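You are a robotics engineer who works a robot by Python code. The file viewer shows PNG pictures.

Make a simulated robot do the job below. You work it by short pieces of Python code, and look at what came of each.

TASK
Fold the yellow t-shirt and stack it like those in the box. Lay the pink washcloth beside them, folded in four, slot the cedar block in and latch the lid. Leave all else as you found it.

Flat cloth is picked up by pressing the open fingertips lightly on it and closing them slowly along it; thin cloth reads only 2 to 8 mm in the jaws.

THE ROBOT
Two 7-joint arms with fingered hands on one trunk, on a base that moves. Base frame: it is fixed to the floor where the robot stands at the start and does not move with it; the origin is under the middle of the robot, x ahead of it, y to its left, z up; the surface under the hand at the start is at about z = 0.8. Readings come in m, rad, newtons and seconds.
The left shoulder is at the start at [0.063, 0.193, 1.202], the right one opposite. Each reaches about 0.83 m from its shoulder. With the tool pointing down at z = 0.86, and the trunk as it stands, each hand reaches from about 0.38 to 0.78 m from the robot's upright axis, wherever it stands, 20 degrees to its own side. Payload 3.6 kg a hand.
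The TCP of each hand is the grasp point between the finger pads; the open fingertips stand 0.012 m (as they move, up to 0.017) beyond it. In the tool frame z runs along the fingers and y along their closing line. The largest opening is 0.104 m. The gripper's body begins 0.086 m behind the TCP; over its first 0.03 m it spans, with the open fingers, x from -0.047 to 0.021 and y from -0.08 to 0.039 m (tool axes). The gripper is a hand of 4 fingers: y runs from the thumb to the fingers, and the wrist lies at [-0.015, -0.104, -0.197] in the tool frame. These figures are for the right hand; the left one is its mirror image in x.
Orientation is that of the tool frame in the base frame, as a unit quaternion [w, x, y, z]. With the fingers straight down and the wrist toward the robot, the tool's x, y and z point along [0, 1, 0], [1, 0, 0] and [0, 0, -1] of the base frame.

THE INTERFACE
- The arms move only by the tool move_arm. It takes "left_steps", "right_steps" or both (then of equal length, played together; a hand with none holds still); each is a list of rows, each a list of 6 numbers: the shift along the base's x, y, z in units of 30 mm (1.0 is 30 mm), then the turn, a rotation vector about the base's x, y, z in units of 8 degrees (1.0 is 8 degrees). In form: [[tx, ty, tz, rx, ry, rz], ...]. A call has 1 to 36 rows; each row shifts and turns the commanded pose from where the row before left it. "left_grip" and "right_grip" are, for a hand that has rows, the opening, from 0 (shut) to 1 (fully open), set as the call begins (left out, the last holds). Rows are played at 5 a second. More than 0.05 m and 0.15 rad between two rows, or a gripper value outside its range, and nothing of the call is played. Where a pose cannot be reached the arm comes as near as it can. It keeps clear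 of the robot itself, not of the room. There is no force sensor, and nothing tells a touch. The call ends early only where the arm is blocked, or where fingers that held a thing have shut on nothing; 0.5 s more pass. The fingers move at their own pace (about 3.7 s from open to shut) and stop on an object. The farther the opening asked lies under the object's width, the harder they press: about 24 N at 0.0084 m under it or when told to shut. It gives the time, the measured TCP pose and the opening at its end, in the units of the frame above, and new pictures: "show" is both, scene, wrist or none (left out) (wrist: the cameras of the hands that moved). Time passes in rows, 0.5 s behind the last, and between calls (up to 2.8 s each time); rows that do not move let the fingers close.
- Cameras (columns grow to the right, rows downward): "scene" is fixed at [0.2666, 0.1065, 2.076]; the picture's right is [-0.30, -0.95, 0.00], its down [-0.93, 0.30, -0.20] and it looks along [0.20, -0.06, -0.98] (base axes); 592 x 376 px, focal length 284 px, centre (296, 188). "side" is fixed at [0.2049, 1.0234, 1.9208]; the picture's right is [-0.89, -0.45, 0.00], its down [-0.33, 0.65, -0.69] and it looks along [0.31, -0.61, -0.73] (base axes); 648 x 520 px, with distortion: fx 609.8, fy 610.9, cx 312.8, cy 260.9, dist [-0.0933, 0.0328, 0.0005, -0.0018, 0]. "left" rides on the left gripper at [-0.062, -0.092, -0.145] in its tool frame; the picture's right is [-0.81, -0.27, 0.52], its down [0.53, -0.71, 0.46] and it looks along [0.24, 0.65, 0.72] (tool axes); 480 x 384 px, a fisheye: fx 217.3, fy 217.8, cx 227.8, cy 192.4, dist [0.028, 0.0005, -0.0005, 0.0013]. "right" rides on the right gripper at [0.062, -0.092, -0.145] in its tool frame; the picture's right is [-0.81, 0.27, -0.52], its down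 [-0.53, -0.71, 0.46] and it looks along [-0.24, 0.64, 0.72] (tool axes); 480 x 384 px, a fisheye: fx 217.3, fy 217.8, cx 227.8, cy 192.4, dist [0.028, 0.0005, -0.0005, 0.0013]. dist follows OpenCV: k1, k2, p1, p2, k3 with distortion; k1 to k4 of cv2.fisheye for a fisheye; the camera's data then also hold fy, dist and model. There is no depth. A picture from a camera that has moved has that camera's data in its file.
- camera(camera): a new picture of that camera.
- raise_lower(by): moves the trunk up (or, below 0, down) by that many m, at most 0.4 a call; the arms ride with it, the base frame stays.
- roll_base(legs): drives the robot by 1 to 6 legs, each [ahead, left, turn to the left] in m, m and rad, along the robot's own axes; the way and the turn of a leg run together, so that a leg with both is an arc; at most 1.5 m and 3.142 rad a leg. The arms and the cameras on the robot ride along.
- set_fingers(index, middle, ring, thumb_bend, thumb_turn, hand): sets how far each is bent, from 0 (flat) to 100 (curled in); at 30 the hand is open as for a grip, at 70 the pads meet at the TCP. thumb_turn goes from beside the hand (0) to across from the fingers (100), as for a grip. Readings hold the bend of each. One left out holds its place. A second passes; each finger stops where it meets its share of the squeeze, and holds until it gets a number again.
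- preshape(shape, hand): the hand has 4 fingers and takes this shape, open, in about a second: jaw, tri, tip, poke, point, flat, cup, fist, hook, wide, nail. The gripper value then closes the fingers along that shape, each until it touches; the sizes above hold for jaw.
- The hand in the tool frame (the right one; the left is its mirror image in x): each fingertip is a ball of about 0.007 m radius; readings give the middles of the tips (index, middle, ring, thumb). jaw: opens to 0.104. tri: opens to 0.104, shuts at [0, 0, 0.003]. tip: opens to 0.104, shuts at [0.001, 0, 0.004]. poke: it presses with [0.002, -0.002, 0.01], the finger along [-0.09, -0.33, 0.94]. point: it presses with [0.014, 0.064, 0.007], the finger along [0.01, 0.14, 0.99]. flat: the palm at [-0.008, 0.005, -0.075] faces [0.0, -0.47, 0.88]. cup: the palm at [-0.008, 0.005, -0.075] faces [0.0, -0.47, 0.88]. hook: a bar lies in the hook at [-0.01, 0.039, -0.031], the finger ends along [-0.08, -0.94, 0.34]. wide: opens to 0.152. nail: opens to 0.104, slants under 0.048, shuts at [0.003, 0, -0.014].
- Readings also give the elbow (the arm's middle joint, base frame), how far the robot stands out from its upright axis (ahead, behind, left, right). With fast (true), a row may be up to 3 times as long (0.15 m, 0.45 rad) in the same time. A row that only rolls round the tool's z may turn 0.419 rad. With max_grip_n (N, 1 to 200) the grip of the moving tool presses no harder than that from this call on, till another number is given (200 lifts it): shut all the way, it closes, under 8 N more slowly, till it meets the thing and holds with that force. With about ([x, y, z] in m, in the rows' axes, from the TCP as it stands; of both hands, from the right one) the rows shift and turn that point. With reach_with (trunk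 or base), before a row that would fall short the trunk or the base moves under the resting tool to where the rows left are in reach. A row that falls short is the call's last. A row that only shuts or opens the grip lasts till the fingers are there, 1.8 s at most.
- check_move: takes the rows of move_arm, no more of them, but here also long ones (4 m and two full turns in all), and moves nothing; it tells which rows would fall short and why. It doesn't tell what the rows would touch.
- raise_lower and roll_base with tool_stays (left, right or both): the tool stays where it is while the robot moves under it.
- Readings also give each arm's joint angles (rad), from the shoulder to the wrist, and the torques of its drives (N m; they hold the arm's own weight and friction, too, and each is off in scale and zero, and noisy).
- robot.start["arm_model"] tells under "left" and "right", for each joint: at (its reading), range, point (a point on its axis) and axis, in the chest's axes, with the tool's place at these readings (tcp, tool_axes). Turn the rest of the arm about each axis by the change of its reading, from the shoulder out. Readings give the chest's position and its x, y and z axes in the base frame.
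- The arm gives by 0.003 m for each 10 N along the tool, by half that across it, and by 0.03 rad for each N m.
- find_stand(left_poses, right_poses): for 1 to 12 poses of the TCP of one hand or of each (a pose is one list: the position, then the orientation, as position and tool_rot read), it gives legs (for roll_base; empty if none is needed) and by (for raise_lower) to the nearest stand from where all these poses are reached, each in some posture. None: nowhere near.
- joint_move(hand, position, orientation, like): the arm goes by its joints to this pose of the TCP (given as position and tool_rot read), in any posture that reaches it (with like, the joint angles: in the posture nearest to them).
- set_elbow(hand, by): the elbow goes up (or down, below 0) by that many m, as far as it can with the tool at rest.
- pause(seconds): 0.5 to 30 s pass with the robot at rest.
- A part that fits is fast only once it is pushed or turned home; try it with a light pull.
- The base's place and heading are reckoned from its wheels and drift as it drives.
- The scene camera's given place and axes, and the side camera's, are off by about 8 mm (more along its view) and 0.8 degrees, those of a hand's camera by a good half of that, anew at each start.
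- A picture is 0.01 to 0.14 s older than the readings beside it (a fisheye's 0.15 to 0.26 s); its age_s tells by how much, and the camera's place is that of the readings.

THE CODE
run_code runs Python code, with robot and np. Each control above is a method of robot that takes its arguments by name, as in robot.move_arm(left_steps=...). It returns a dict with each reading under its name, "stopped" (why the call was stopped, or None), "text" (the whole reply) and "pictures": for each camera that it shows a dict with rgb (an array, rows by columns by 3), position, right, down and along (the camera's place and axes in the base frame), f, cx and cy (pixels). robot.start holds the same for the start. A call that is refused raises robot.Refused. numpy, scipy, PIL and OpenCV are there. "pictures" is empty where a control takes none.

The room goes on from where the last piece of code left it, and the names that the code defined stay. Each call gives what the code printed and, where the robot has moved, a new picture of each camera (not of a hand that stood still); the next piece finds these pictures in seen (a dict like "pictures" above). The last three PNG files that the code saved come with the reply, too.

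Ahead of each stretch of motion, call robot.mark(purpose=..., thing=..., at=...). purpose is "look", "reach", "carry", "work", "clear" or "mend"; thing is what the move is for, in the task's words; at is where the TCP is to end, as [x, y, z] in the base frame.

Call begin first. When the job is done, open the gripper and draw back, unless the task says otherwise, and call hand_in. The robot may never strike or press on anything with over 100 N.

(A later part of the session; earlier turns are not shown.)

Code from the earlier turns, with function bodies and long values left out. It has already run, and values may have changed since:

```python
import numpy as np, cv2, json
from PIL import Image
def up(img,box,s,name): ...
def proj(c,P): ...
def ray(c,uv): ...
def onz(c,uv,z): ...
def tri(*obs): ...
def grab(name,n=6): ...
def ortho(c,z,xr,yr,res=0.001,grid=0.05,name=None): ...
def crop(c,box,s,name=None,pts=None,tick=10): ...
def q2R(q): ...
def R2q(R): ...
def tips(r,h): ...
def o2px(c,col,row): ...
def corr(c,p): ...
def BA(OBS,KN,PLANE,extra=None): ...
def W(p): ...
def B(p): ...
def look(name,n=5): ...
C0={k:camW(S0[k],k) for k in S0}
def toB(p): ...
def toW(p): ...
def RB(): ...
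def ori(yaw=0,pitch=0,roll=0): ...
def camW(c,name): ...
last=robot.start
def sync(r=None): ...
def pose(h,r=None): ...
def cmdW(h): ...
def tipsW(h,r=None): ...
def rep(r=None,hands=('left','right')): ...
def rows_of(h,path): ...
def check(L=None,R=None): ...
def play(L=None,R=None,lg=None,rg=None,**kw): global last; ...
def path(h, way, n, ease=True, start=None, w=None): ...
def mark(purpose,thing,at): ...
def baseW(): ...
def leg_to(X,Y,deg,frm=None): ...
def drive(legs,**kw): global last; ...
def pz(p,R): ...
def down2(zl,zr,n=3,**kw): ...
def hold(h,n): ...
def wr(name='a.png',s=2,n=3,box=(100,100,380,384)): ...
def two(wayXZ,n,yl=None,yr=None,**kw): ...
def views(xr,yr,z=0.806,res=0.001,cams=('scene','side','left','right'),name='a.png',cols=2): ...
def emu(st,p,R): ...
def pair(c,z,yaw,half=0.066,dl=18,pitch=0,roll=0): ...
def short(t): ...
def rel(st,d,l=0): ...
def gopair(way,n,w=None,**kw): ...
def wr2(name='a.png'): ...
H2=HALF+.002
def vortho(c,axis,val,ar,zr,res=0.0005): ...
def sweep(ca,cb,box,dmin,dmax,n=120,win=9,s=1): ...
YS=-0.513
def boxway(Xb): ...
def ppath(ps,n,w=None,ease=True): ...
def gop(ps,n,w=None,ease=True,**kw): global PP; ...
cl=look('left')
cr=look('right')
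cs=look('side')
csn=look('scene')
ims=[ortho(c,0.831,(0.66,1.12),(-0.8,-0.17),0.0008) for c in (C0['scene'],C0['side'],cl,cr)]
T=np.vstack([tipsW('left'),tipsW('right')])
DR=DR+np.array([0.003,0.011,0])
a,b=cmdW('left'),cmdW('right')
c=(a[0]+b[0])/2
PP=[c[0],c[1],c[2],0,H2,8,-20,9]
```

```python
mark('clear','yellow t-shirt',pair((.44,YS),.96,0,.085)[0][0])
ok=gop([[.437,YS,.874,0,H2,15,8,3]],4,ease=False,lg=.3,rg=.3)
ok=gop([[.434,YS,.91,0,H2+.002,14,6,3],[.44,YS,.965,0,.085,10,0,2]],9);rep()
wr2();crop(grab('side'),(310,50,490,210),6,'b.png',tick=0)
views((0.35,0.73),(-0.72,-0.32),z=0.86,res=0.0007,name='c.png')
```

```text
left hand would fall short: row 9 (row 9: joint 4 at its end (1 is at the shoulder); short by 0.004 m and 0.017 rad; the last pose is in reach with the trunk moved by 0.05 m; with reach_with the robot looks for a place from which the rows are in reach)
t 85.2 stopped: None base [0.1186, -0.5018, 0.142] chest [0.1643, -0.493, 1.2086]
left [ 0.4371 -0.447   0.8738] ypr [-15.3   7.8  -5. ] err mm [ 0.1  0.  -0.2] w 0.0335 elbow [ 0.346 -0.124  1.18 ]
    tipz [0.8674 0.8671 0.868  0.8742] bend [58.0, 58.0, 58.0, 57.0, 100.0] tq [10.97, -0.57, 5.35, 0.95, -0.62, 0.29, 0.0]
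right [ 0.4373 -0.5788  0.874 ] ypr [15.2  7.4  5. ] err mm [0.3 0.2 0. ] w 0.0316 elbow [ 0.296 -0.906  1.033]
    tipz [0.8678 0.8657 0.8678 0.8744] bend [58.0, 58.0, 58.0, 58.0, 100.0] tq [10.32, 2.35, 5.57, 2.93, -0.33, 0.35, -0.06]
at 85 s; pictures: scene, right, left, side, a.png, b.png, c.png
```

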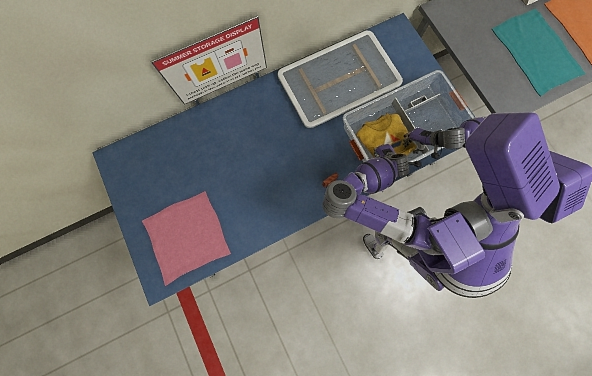

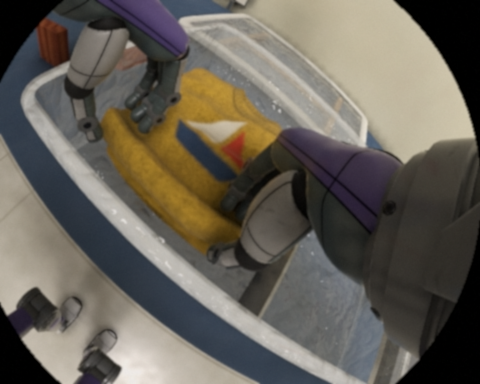

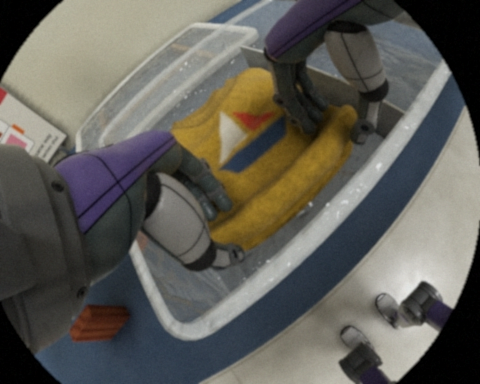

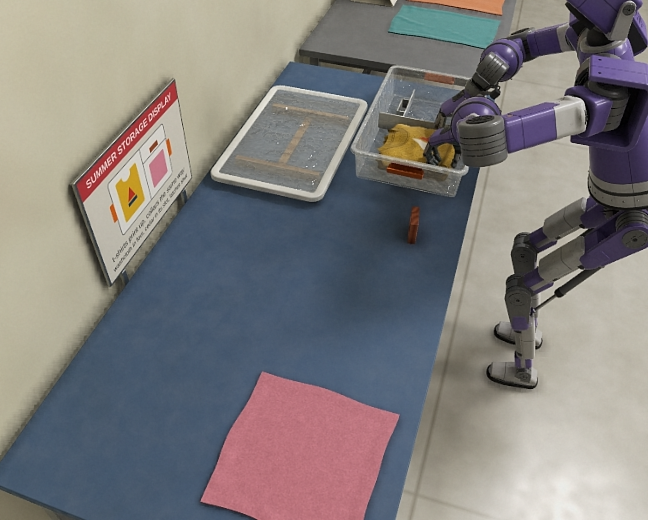

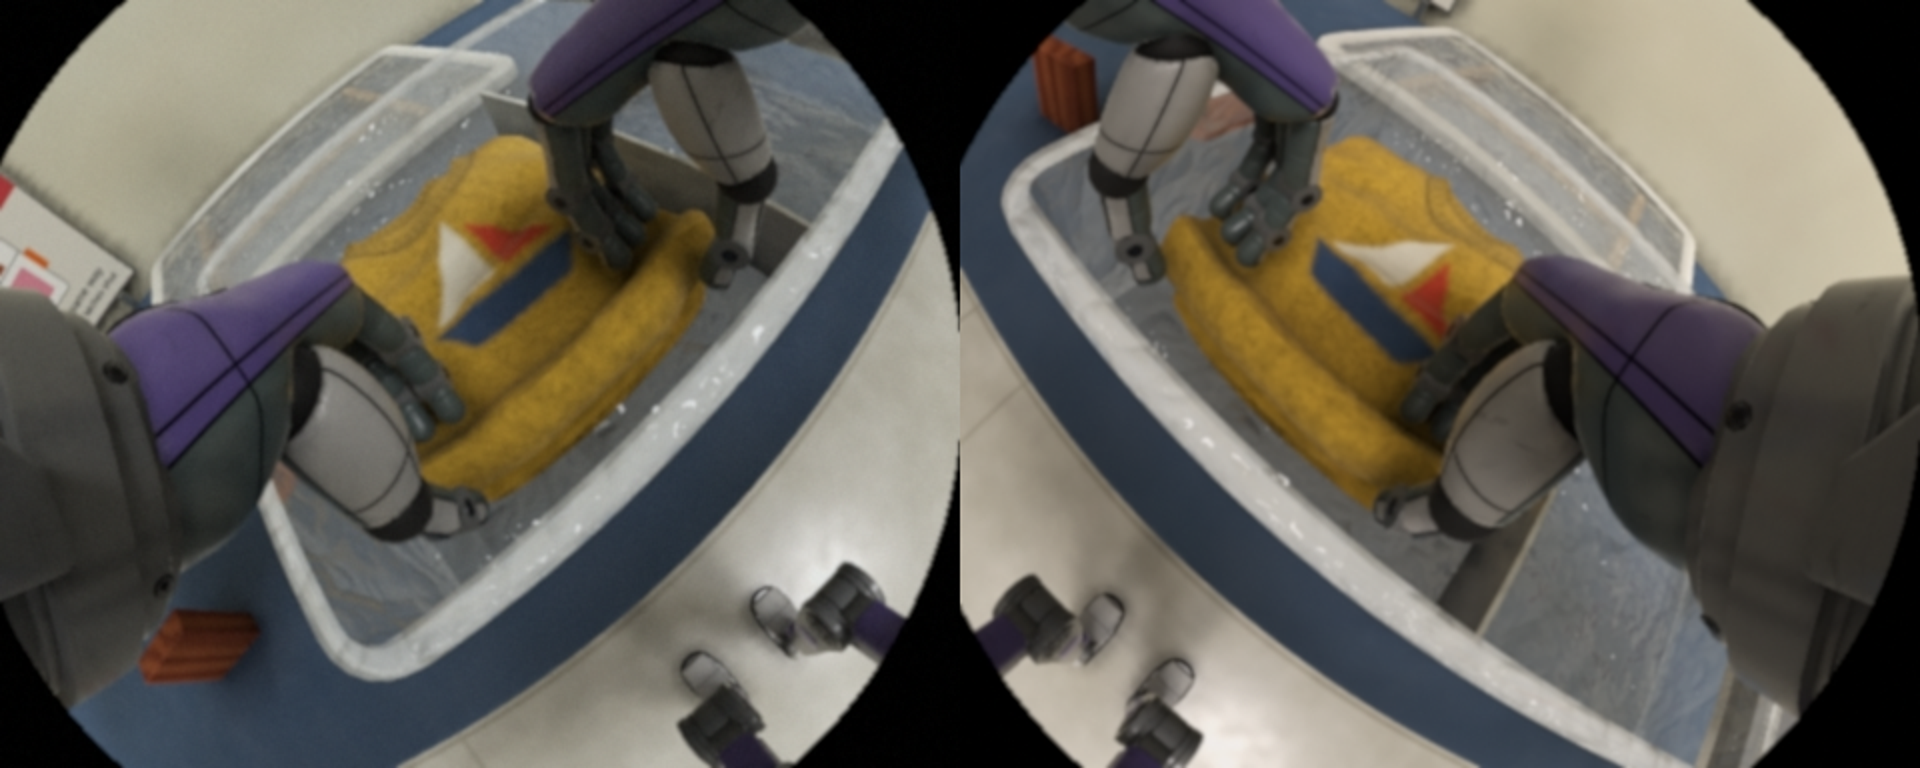

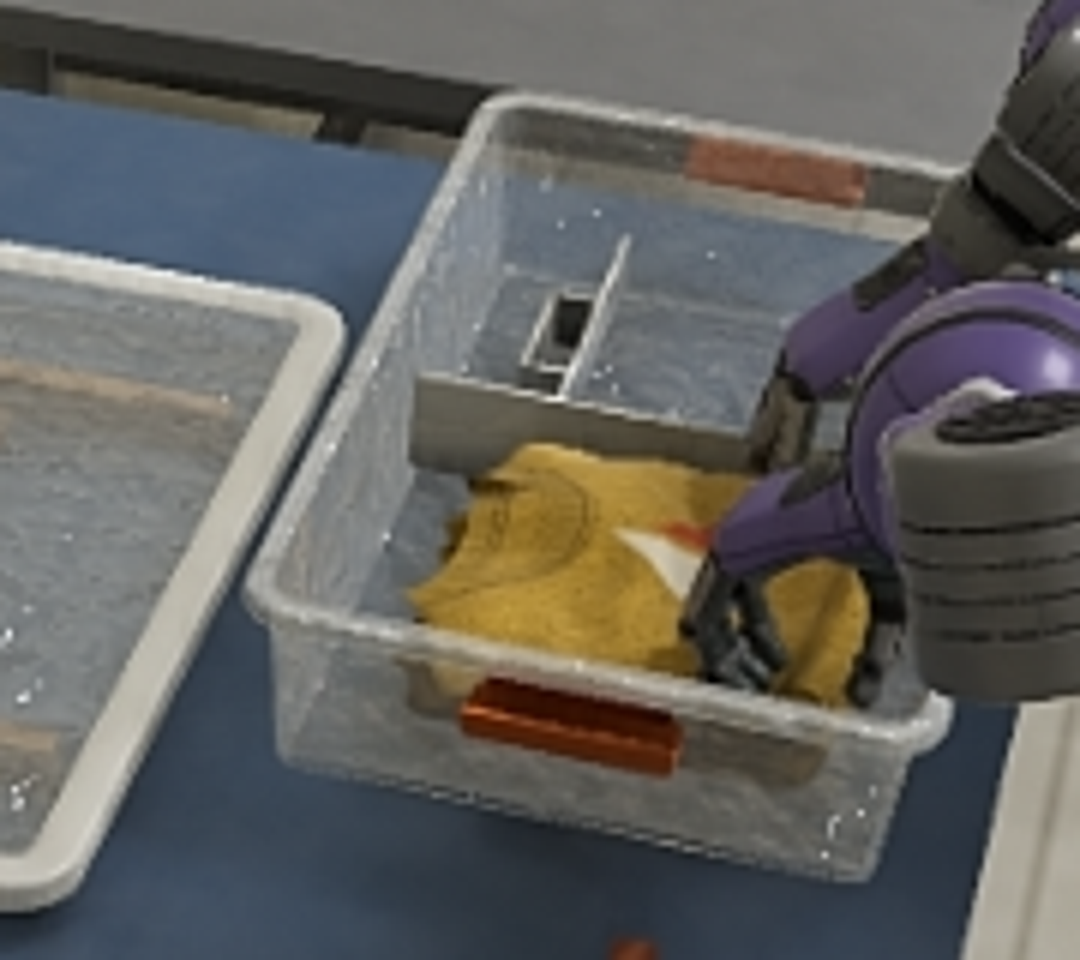

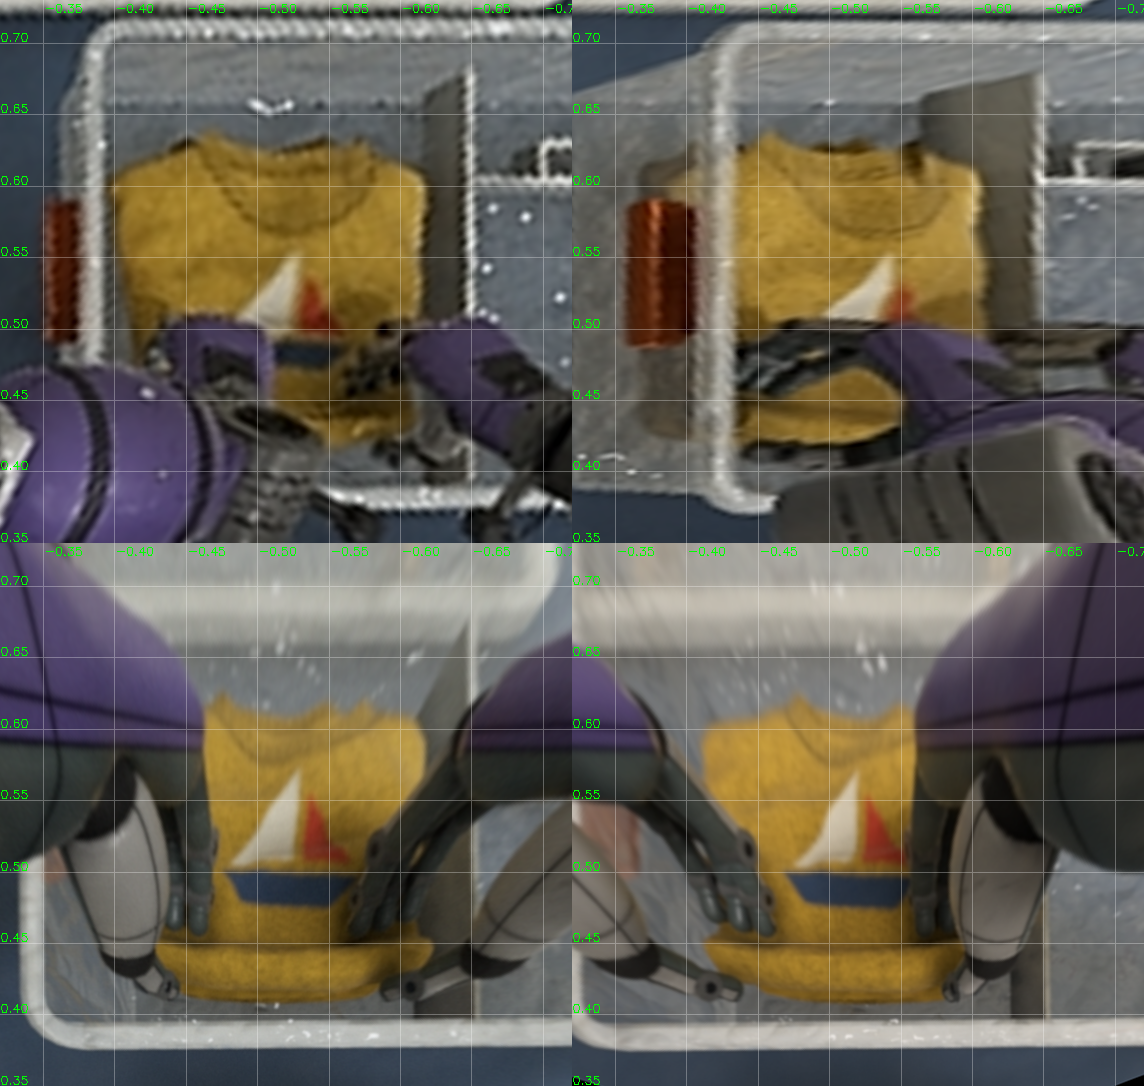

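```python
mark('clear','yellow t-shirt',pair((.48,YS),.97,0,.095)[0][0])
ok=gop([[.434,YS,.905,0,H2+.002,14,5,3],[.45,YS,.945,0,.078,12,-2,3],[.48,YS,.97,0,.095,10,-4,2]],10);rep()
wr2();crop(grab('side'),(310,50,490,210),6,'b.png',tick=0)
views((0.35,0.73),(-0.72,-0.32),z=0.86,res=0.0007,name='c.png')
```

```text
t 87.7 stopped: None base [0.1186, -0.5018, 0.142] chest [0.1649, -0.4927, 1.2069]
left [ 0.4801 -0.4175  0.9697] ypr [-10.3  -4.   -1.5] err mm [ 0.1  0.5 -0.3] w 0.0335 elbow [ 0.321 -0.1    1.226]
    tipz [0.9674 0.9683 0.9703 0.9651] bend [58.0, 58.0, 58.0, 57.0, 100.0] tq [10.7, -0.56, 5.53, -0.12, -0.98, 0.22, 0.02]
right [ 0.4803 -0.6084  0.9697] ypr [10.  -4.   1.3] err mm [ 0.3 -0.4 -0.3] w 0.0316 elbow [ 0.314 -0.919  1.071]
    tipz [0.9676 0.9665 0.9698 0.9653] bend [58.0, 58.0, 58.0, 58.0, 100.0] tq [10.64, 2.08, 6.16, 1.96, -0.58, 0.42, 0.02]
at 88 s; pictures: scene, right, left, side, a.png, b.png, c.png
```

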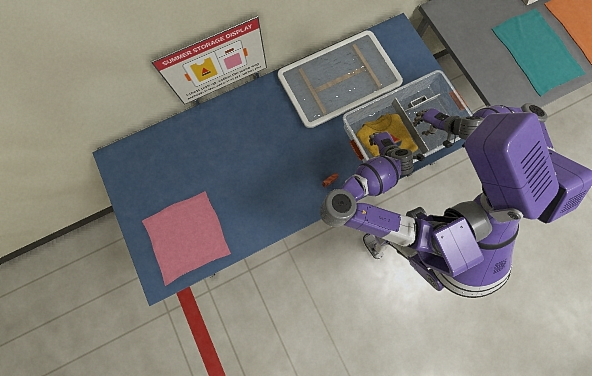

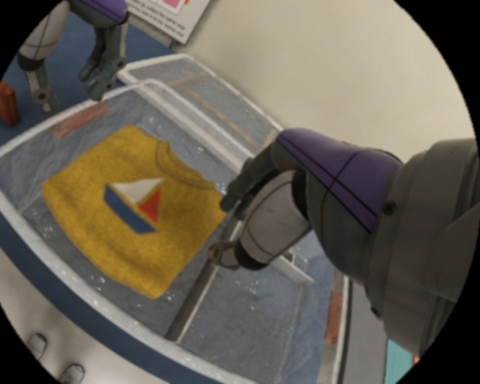

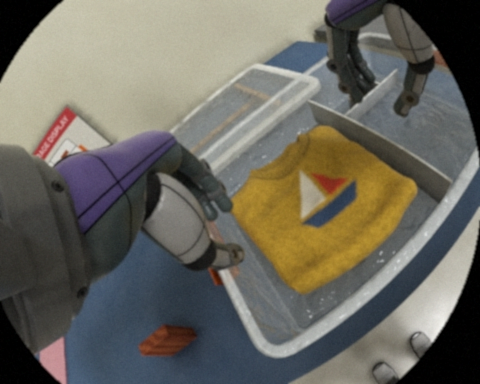

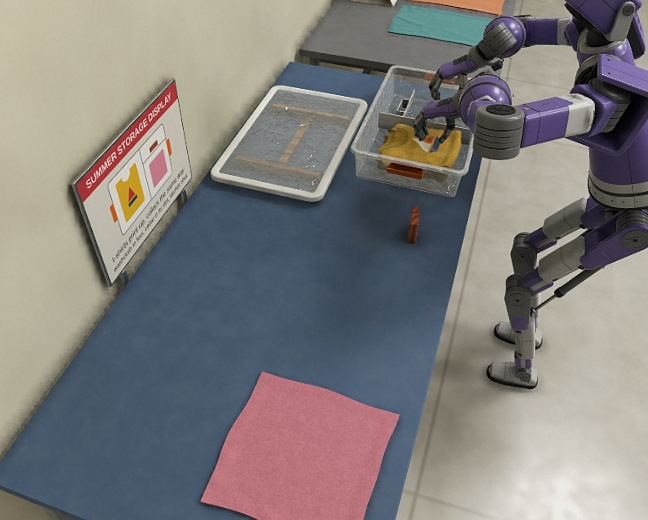

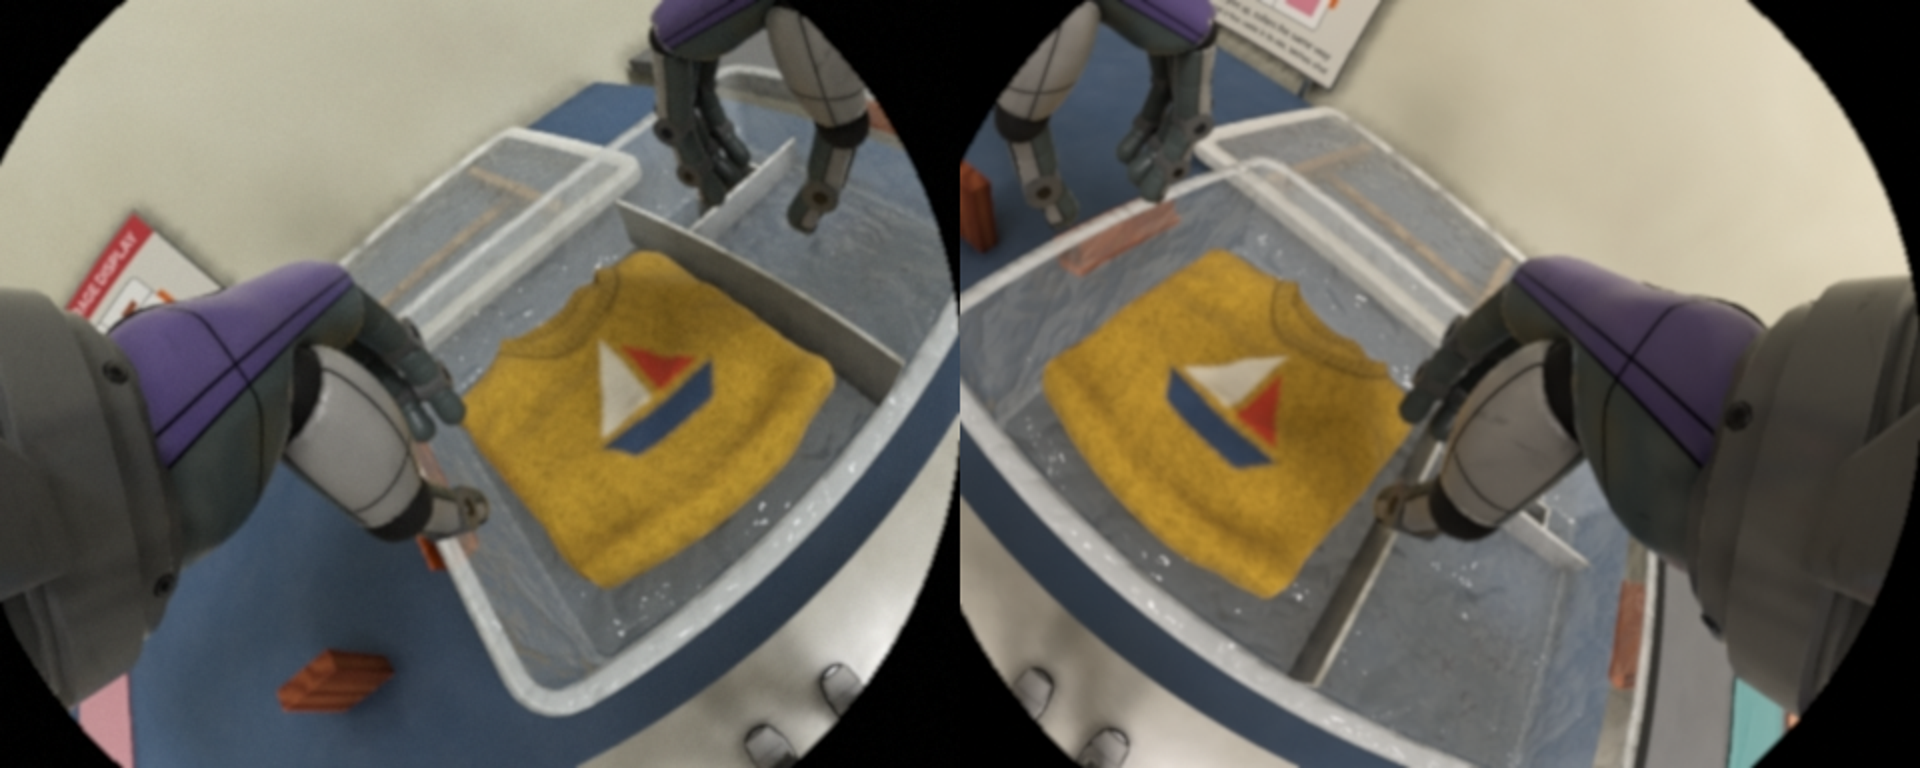

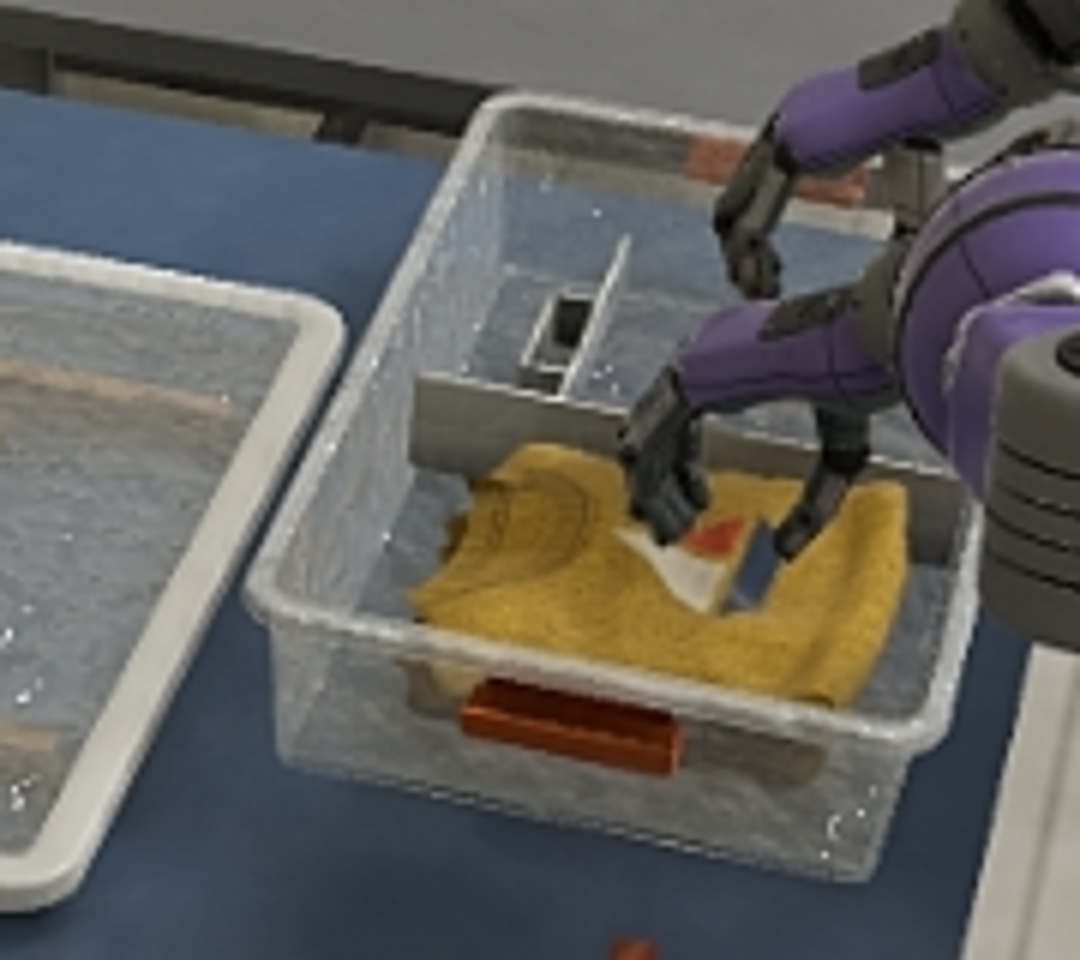

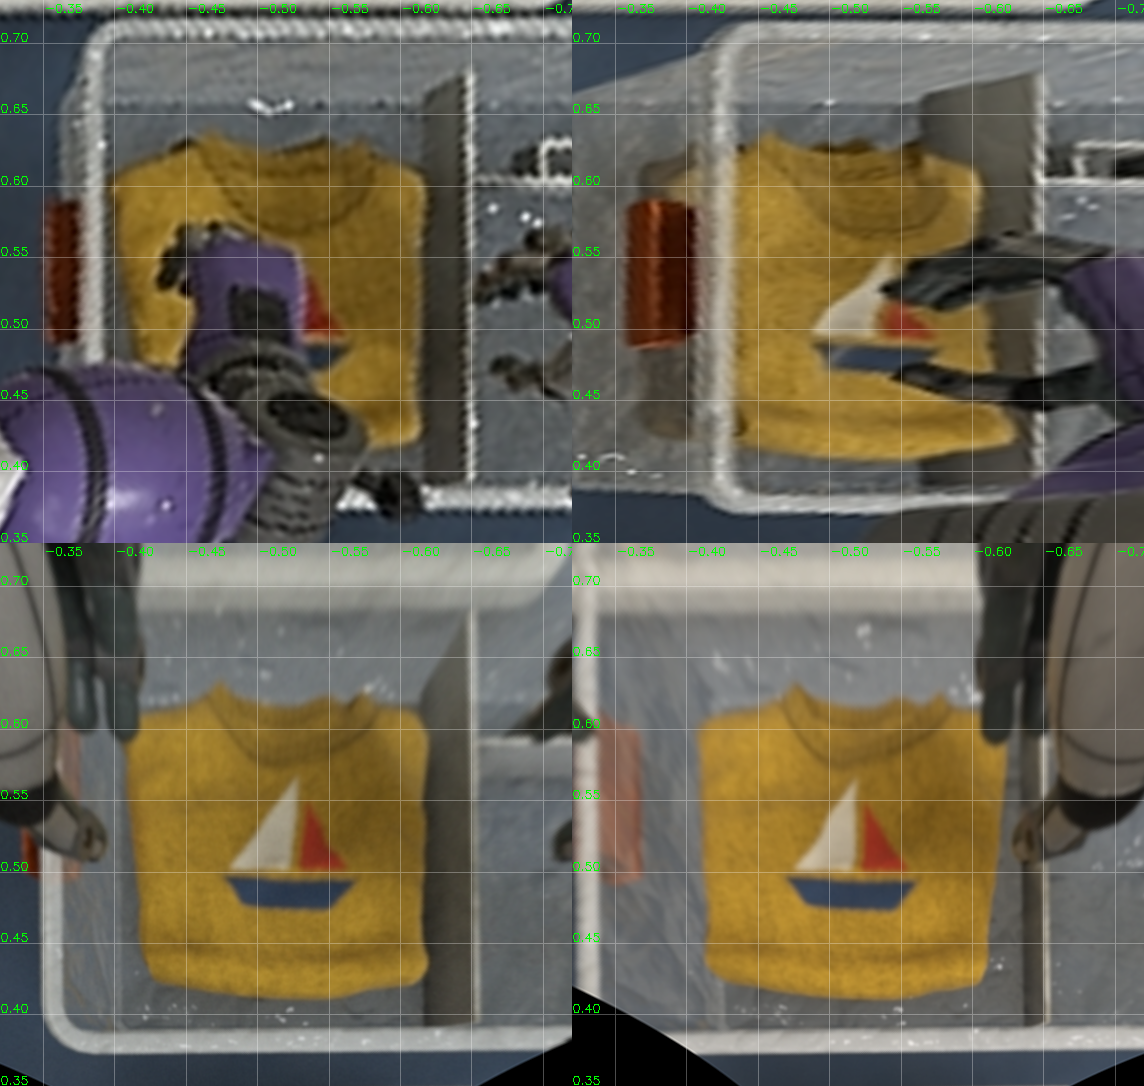

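```python
cl=look('left',10);cr=look('right',10);csn=look('scene',8);cs=look('side',8)
def hmap(ca,cb,xr,yr,zs,res=0.001,sig=9):
    best=None
    for z in zs:
        A,Bm=[ortho(c,z,xr,yr,res,grid=0).astype(np.float32).mean(2) for c in(ca,cb)]
        A=A-cv2.GaussianBlur(A,(0,0),4);Bm=Bm-cv2.GaussianBlur(Bm,(0,0),4);bl=lambda x:cv2.GaussianBlur(x,(0,0),sig)
        sc=bl(A*Bm)/np.sqrt(bl(A*A)*bl(Bm*Bm)+1e-4)
        if best is None: best=sc;zz=np.full(sc.shape,z)
        else: m=sc>best;best=np.where(m,sc,best);zz[m]=z
    return zz,best
zz,sc=hmap(cl,cr,(0.40,0.65),(-0.63,-0.39),np.arange(0.83,0.90,0.001))
np.set_printoptions(linewidth=200)
print('Y',np.round(-0.39-np.arange(10,240,20)*.001,2))
for r in range(20,245,20): print('%.2f'%(0.65-r*.001),np.round((zz[r,10::20]-0.842)*1000).astype(int),np.round(sc[r,10::20],1))
for c,n in((cl,'l'),(cr,'r'),(csn,'s')):
    im=ortho(c,0.855,(0.38,0.66),(-0.65,-0.37),0.001,grid=0);h=cv2.cvtColor(im,cv2.COLOR_RGB2HSV);m=(h[...,0]>14)&(h[...,0]<30)&(h[...,1]>130)
    print(n,[(round(0.66-r*.001,2),round(-0.37-np.where(m[r])[0].min()*.001,3),round(-0.37-np.where(m[r])[0].max()*.001,3)) for r in range(60,230,30)])
```

```text
Y [-0.4  -0.42 -0.44 -0.46 -0.48 -0.5  -0.52 -0.54 -0.56 -0.58 -0.6  -0.62]
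0.63 [49 13  1 53 58  9  6 11  8 57  1 48] [0.1 0.4 0.6 0.7 0.7 0.6 0.8 0.9 0.7 0.4 0.3 0.2]
0.61 [44 19 17 53 21 20 14 16 15 18 31 53] [0.3 0.6 0.6 0.4 0.6 0.8 0.8 0.8 0.4 0.3 0.5 0.4]
0.59 [-3 20 23 24 25 24 24 22 25 23 35 53] [0.2 0.4 0.6 0.8 0.9 0.8 0.8 0.7 0.6 0.7 0.6 0.7]
0.57 [20 24 25 25 26 27 33 33 31 28 40  5] [0.2 0.5 0.8 0.9 0.9 0.8 0.7 0.8 0.7 0.5 0.4 0.8]
0.55 [13 24 26 26 27 33 35 36 34 30  9  9] [0.5 0.5 0.9 0.9 0.7 0.9 0.9 0.9 0.8 0.6 0.3 0.4]
0.53 [ 7 13 29 29 29 32 35 36 33 28 13 57] [0.5 0.2 0.7 0.8 0.9 0.9 0.9 0.9 0.8 0.7 0.2 0.4]
0.51 [49 29 31 30 27 27 31 32 32 29 -3 13] [0.3 0.1 0.8 0.9 1.  0.9 0.9 0.9 0.8 0.7 0.3 0.3]
0.49 [51 -4 32 32 30 29 31 31 32 30 42 18] [0.3 0.2 0.8 0.9 0.9 1.  1.  0.9 0.9 0.8 0.2 0.3]
0.47 [ 4 28 28 29 31 30 24 27 29 27 24 23] [0.1 0.4 0.8 0.9 0.9 0.9 1.  1.  0.9 0.8 0.6 0.5]
0.45 [14 18 28 28 29 27 26 25 25 26 27 57] [0.2 0.4 0.8 0.9 0.8 0.8 0.8 0.9 0.9 0.8 0.6 0.5]
0.43 [17 21 24 34 33 33 33 33 35 38 35 57] [0.2 0.3 0.4 0.8 0.8 0.8 0.8 0.8 0.8 0.7 0.6 0.4]
0.41 [ 20  15 -12 -10  31  32  58  58  31  18  35  57] [0.2 0.4 0.3 0.7 0.5 0.8 0.7 0.7 0.4 0.5 0.4 0.5]
l [(0.6, np.float64(-0.414), np.float64(-0.619)), (0.57, np.float64(-0.409), np.float64(-0.619)), (0.54, np.float64(-0.412), np.float64(-0.621)), (0.51, np.float64(-0.415), np.float64(-0.62)), (0.48, np.float64(-0.418), np.float64(-0.619)), (0.45, np.float64(-0.419), np.float64(-0.62))]
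r [(0.6, np.float64(-0.407), np.float64(-0.609)), (0.57, np.float64(-0.409), np.float64(-0.623)), (0.54, np.float64(-0.409), np.float64(-0.619)), (0.51, np.float64(-0.41), np.float64(-0.617)), (0.48, np.float64(-0.413), np.float64(-0.613)), (0.45, np.float64(-0.412), np.float64(-0.611))]
s [(0.6, np.float64(-0.397), np.float64(-0.623)), (0.57, np.float64(-0.402), np.float64(-0.622)), (0.54, np.float64(-0.407), np.float64(-0.615)), (0.51, np.float64(-0.412), np.float64(-0.613)), (0.48, np.float64(-0.419), np.float64(-0.611)), (0.45, np.float64(-0.546), np.float64(-0.61))]
at 88 s; pictures: none, as the robot has not moved
```

```python
ims=[ortho(c,0.905,(0.35,0.73),(-0.72,-0.30),0.0007,grid=0.02) for c in (csn,cs,cl,cr)]
Image.fromarray(np.vstack([np.hstack(ims[:2]),np.hstack(ims[2:])])).save('a.png')
ims=[ortho(c,0.848,(0.48,0.70),(-0.50,-0.34),0.0004,grid=0.02) for c in (csn,cs,cl,cr)]
Image.fromarray(np.hstack(ims)).save('b.png')
print(cl['position'],cr['position'])
```

```text
[ 0.3664 -0.4568  1.1083] [ 0.3683 -0.5717  1.1068]
at 88 s; pictures: a.png, b.png
```

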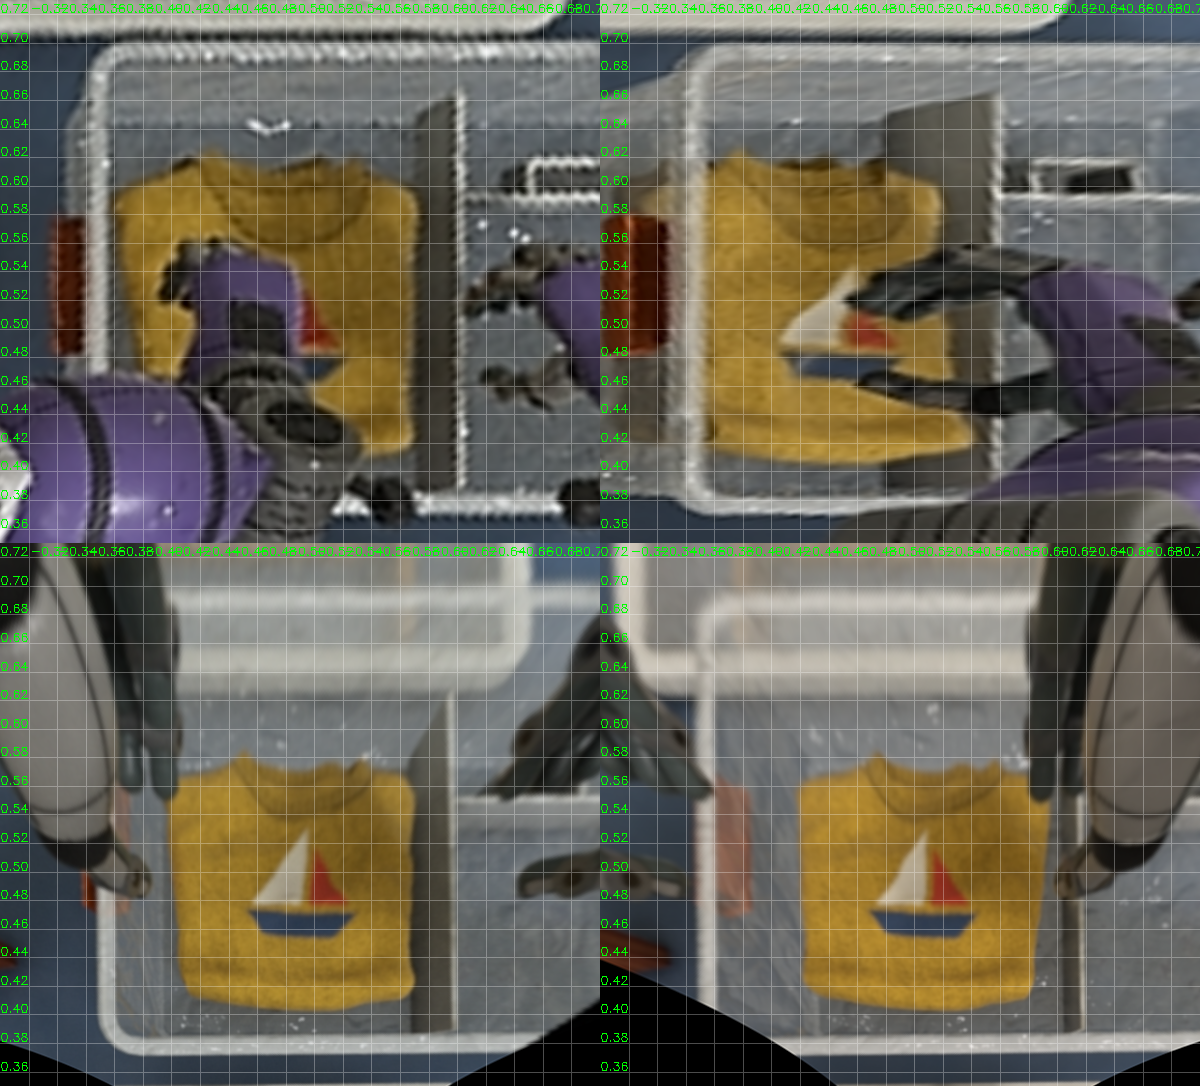

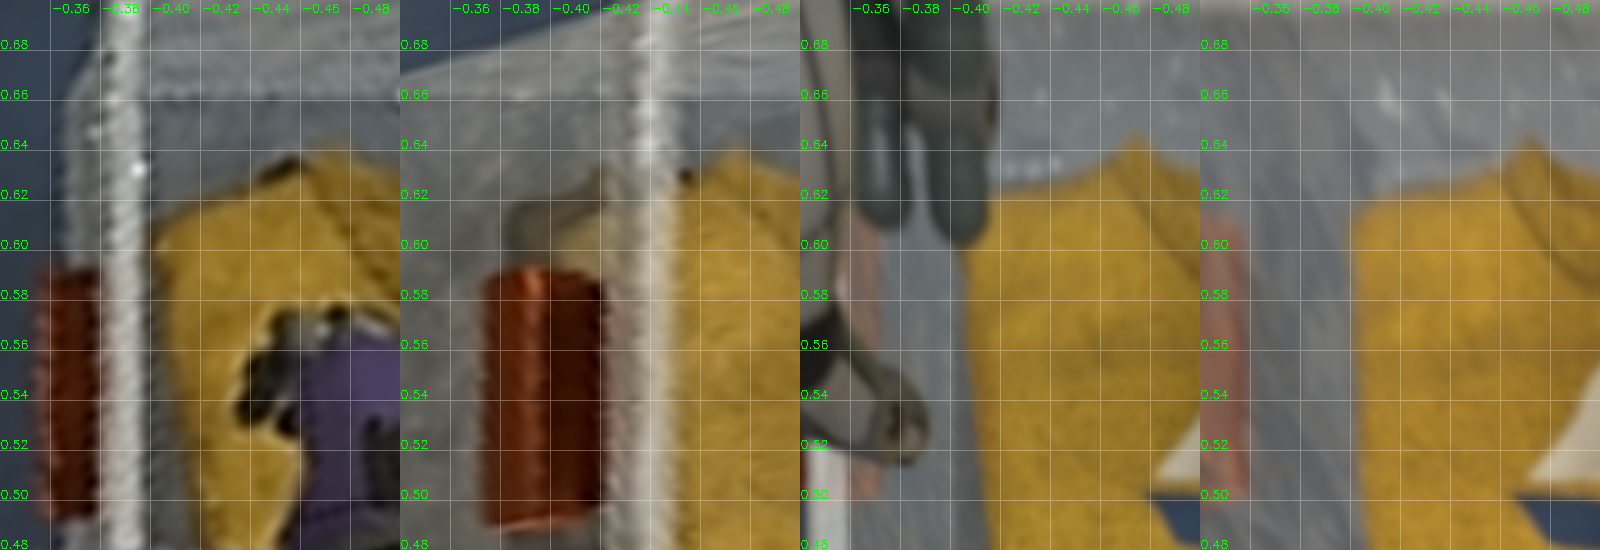

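```python
def setf(hand,**kw):
    global last
    last=robot.set_fingers(hand=hand,**kw)
    if last['stopped']: print('STOPPED',last['stopped'])
L=path('left',[([.52,-.30,1.0],ori(-8)),([.56,-.17,1.0],ori(-5))],10)
R=path('right',[([.52,-.50,.965],ori(4,0,8)),([.555,-.404,.93],ori(0,0,12))],10)
mark('work','yellow t-shirt',[.555,-.445,.857])
t=check(L,R);print(short(t))
if t.startswith('every'):
    play(L,R,rg=.54);setf('right',middle=0,ring=0);rep()
    print(tipsW('right'),last['right_fingertips'])
    wr2();crop(grab('side'),(310,50,490,210),6,'b.png',tick=0)
    views((0.42,0.73),(-0.66,-0.32),z=0.905,res=0.0007,name='c.png')
```

```text
every row is in reach
t 91.4 stopped: None base [0.1186, -0.5018, 0.142] chest [0.1645, -0.493, 1.2082]
left [ 0.5596 -0.1702  0.9996] ypr [-5.1  0.1  0.1] err mm [-0.4 -0.2 -0.4] w 0.0335 elbow [ 0.194 -0.029  1.216]
    tipz [0.9956 0.9969 0.9993 0.9967] bend [58.0, 58.0, 58.0, 57.0, 100.0] tq [9.11, -3.58, 7.14, -0.81, -0.48, 0.68, 0.0]
right [ 0.5546 -0.4037  0.9299] ypr [ 0.3  0.  12. ] err mm [-0.4  0.3 -0.1] w 0.0562 elbow [ 0.383 -0.73   1.042]
    tipz [0.9274 0.9314 0.9338 0.9266] bend [49.0, 18.0, 16.0, 48.0, 99.0] tq [14.35, -2.1, 6.37, 3.08, -0.63, 0.39, 0.01]
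[[ 0.5891 -0.3975  0.9274]
 [ 0.6351 -0.4148  0.9314]
 [ 0.6348 -0.4362  0.9338]
 [ 0.519  -0.403   0.9266]] [[0.0053, 0.0345, 0.0037], [-0.011, 0.0804, -0.0039], [-0.0314, 0.08, -0.0107], [0.0001, -0.0356, 0.0034]]
at 91 s; pictures: scene, right, left, side, a.png, b.png, c.png
```

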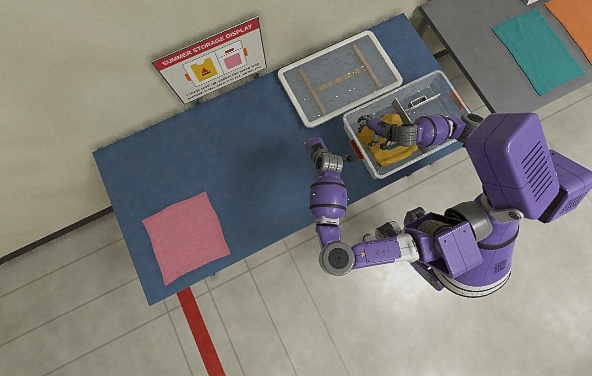

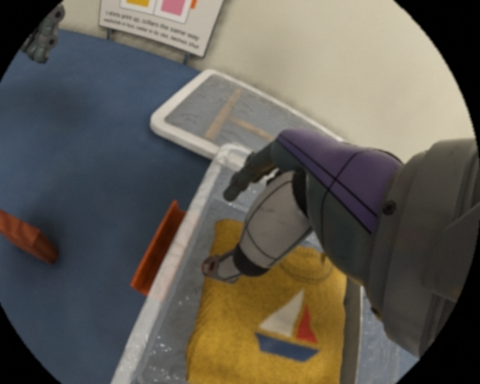

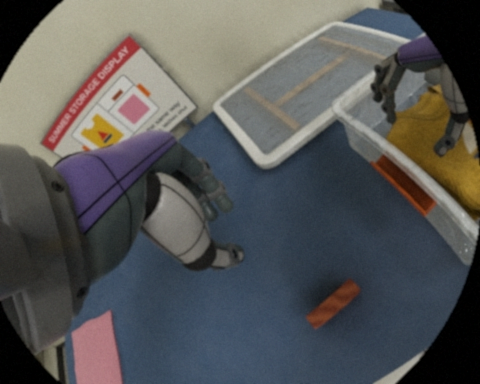

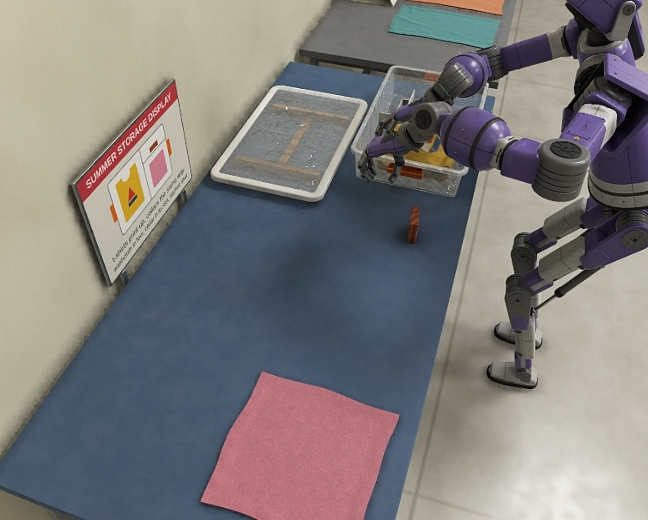

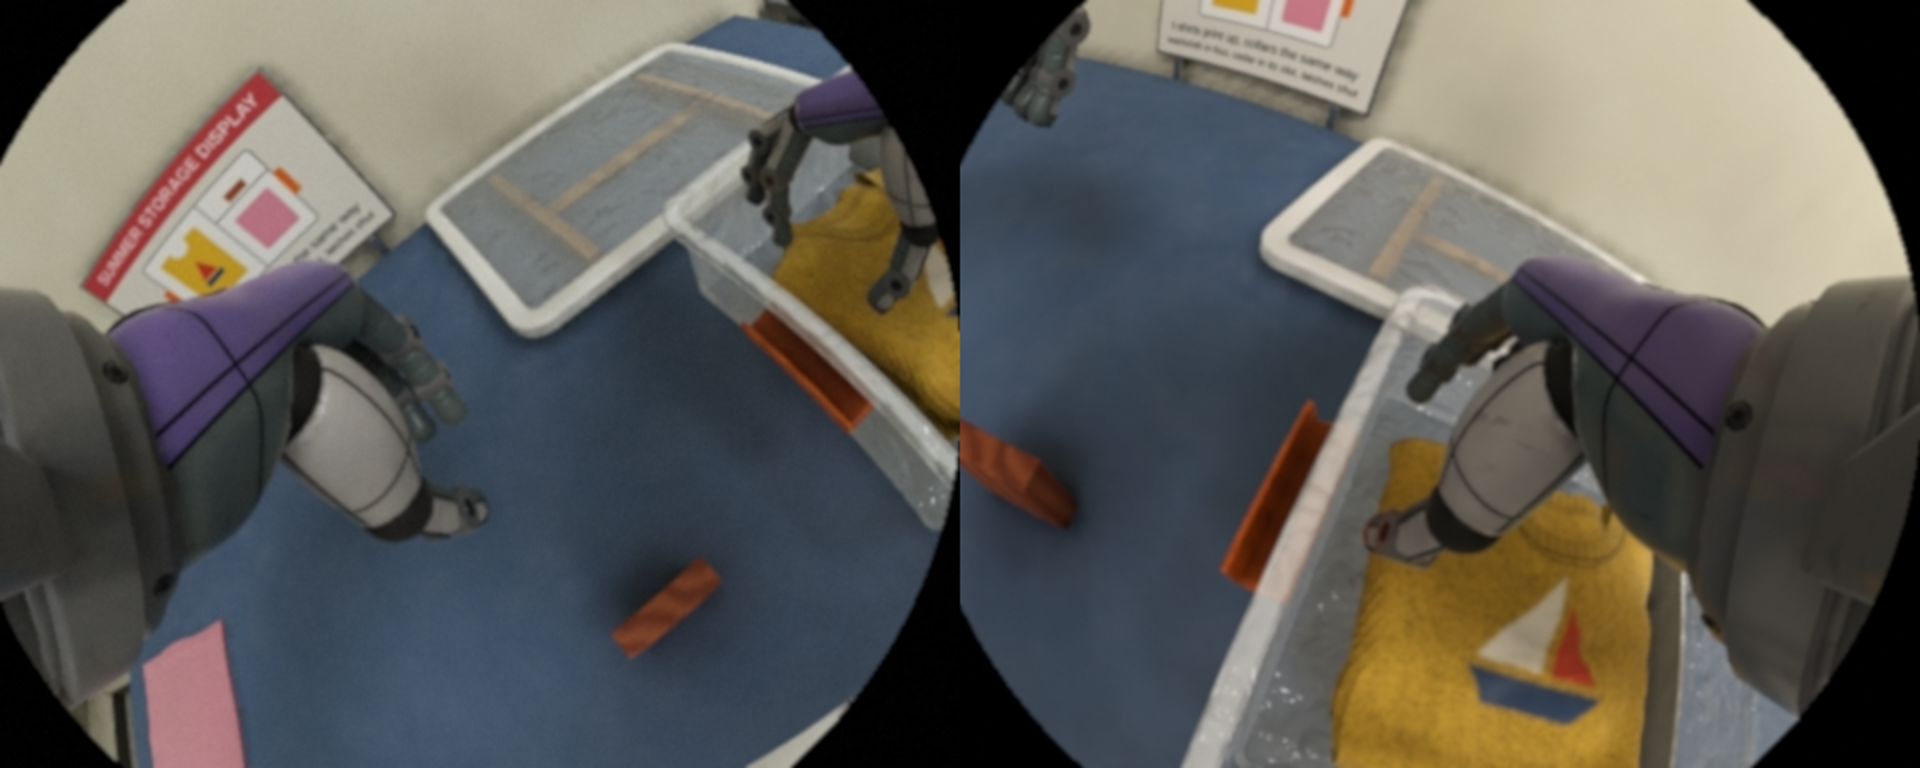

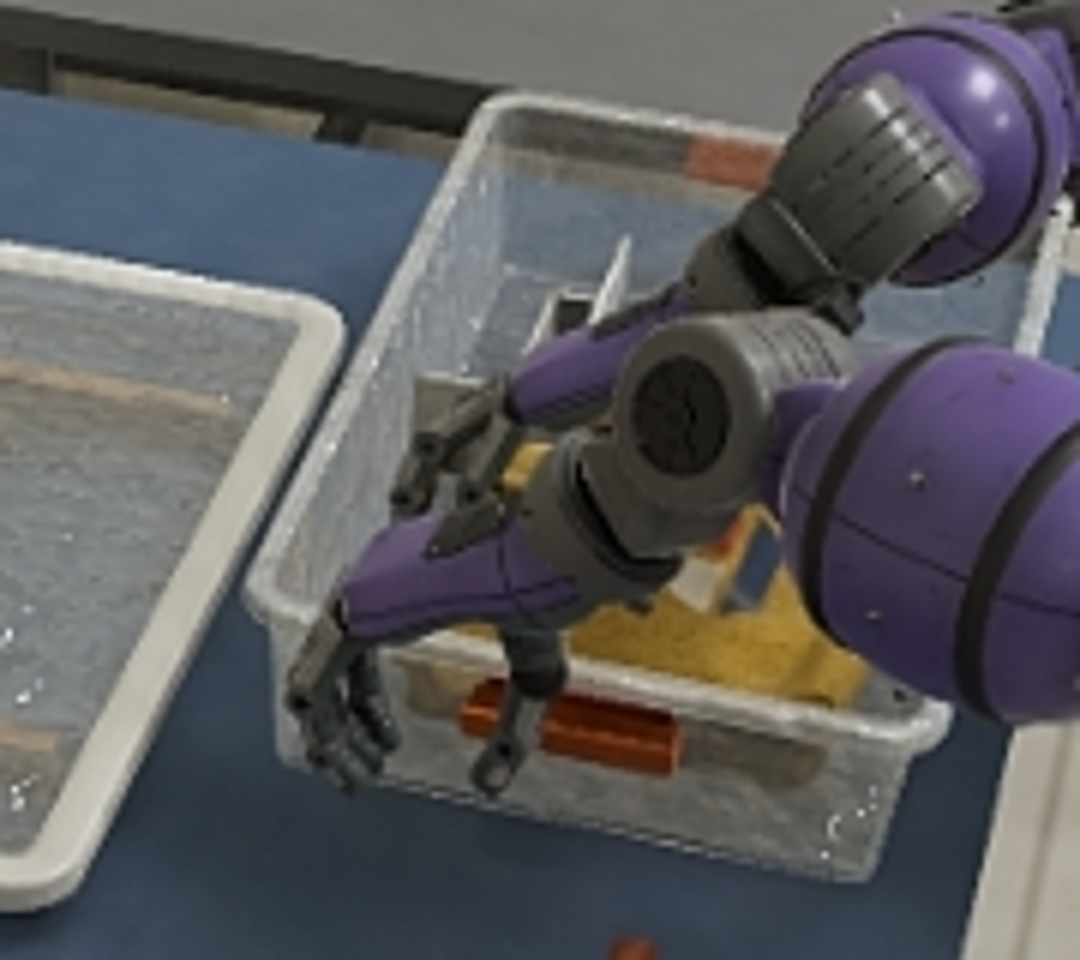

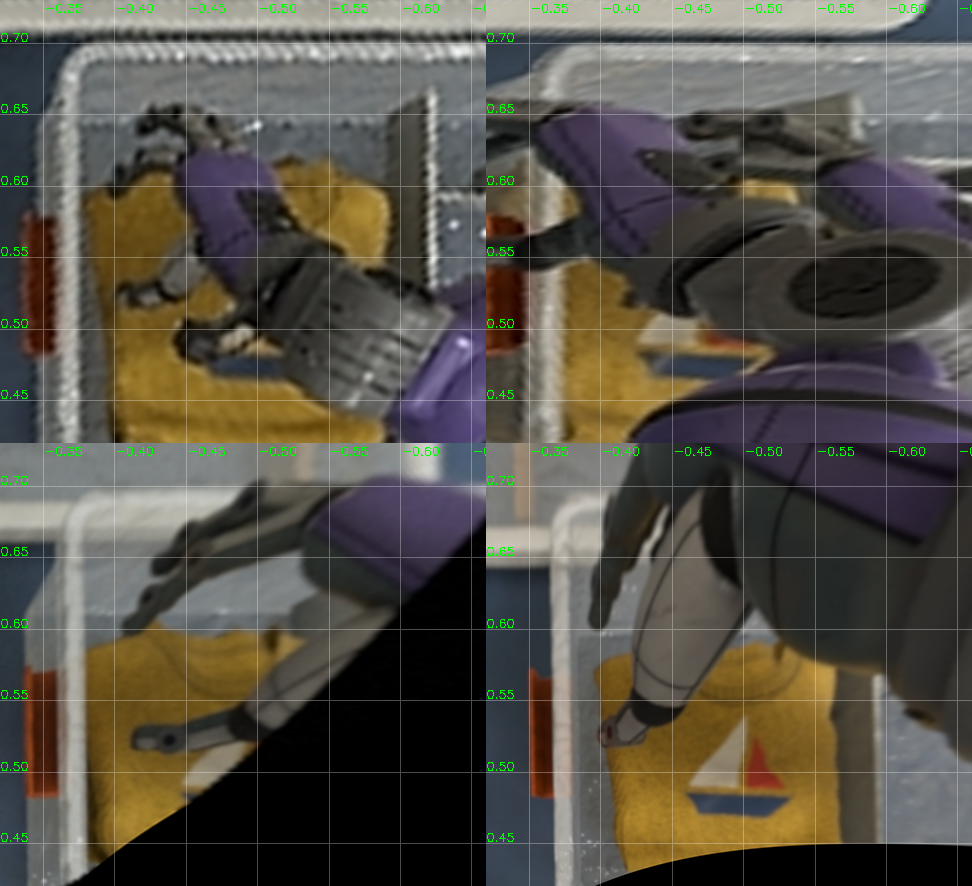

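```python
Rt=ori(0,0,12)
play(None,path('right',[([.555,-.4005,.89],Rt),([.555,-.4005,.847],Rt)],8));rep(hands=['right']);print(tipsW('right'))
p,_=pose('right')
if np.linalg.norm(p-cmdW('right')[0])<0.002:
    play(None,path('right',[([.555,-.415,.851],Rt),([.555,-.43,.857],Rt),([.555,-.447,.859],ori(-3,0,10))],9));rep(hands=['right'])
wr2();crop(grab('side'),(310,50,490,210),6,'b.png',tick=0)
views((0.38,0.70),(-0.66,-0.34),z=0.86,res=0.0006,name='c.png')
```

```text
t 93.4 stopped: None base [0.1186, -0.5018, 0.142] chest [0.1646, -0.4929, 1.2077]
right [ 0.5547 -0.4004  0.8465] ypr [ 0.4  0.  11.8] err mm [-0.3  0.1 -0.5] w 0.0562 elbow [ 0.361 -0.731  1.01 ]
    tipz [0.844  0.8629 0.8633 0.8432] bend [49.0, 0.0, 0.0, 36.0, 100.0] tq [13.21, -2.47, 6.04, 4.09, -0.69, 0.44, 0.02]
[[ 0.5891 -0.3943  0.844 ]
 [ 0.6612 -0.4146  0.8629]
 [ 0.6528 -0.4363  0.8633]
 [ 0.5191 -0.3999  0.8432]]
t 95.6 stopped: None base [0.1186, -0.5018, 0.142] chest [0.1645, -0.493, 1.208]
right [ 0.555  -0.4472  0.8588] ypr [-3.   0.1 10.2] err mm [-0.  -0.2 -0.2] w 0.0562 elbow [ 0.359 -0.764  1.014]
    tipz [0.856  0.8754 0.8765 0.8554] bend [49.0, 0.0, 0.0, 36.0, 100.0] tq [13.76, -1.28, 6.27, 3.15, -0.57, 0.31, -0.11]
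at 96 s; pictures: scene, right, side, a.png, b.png, c.png
```

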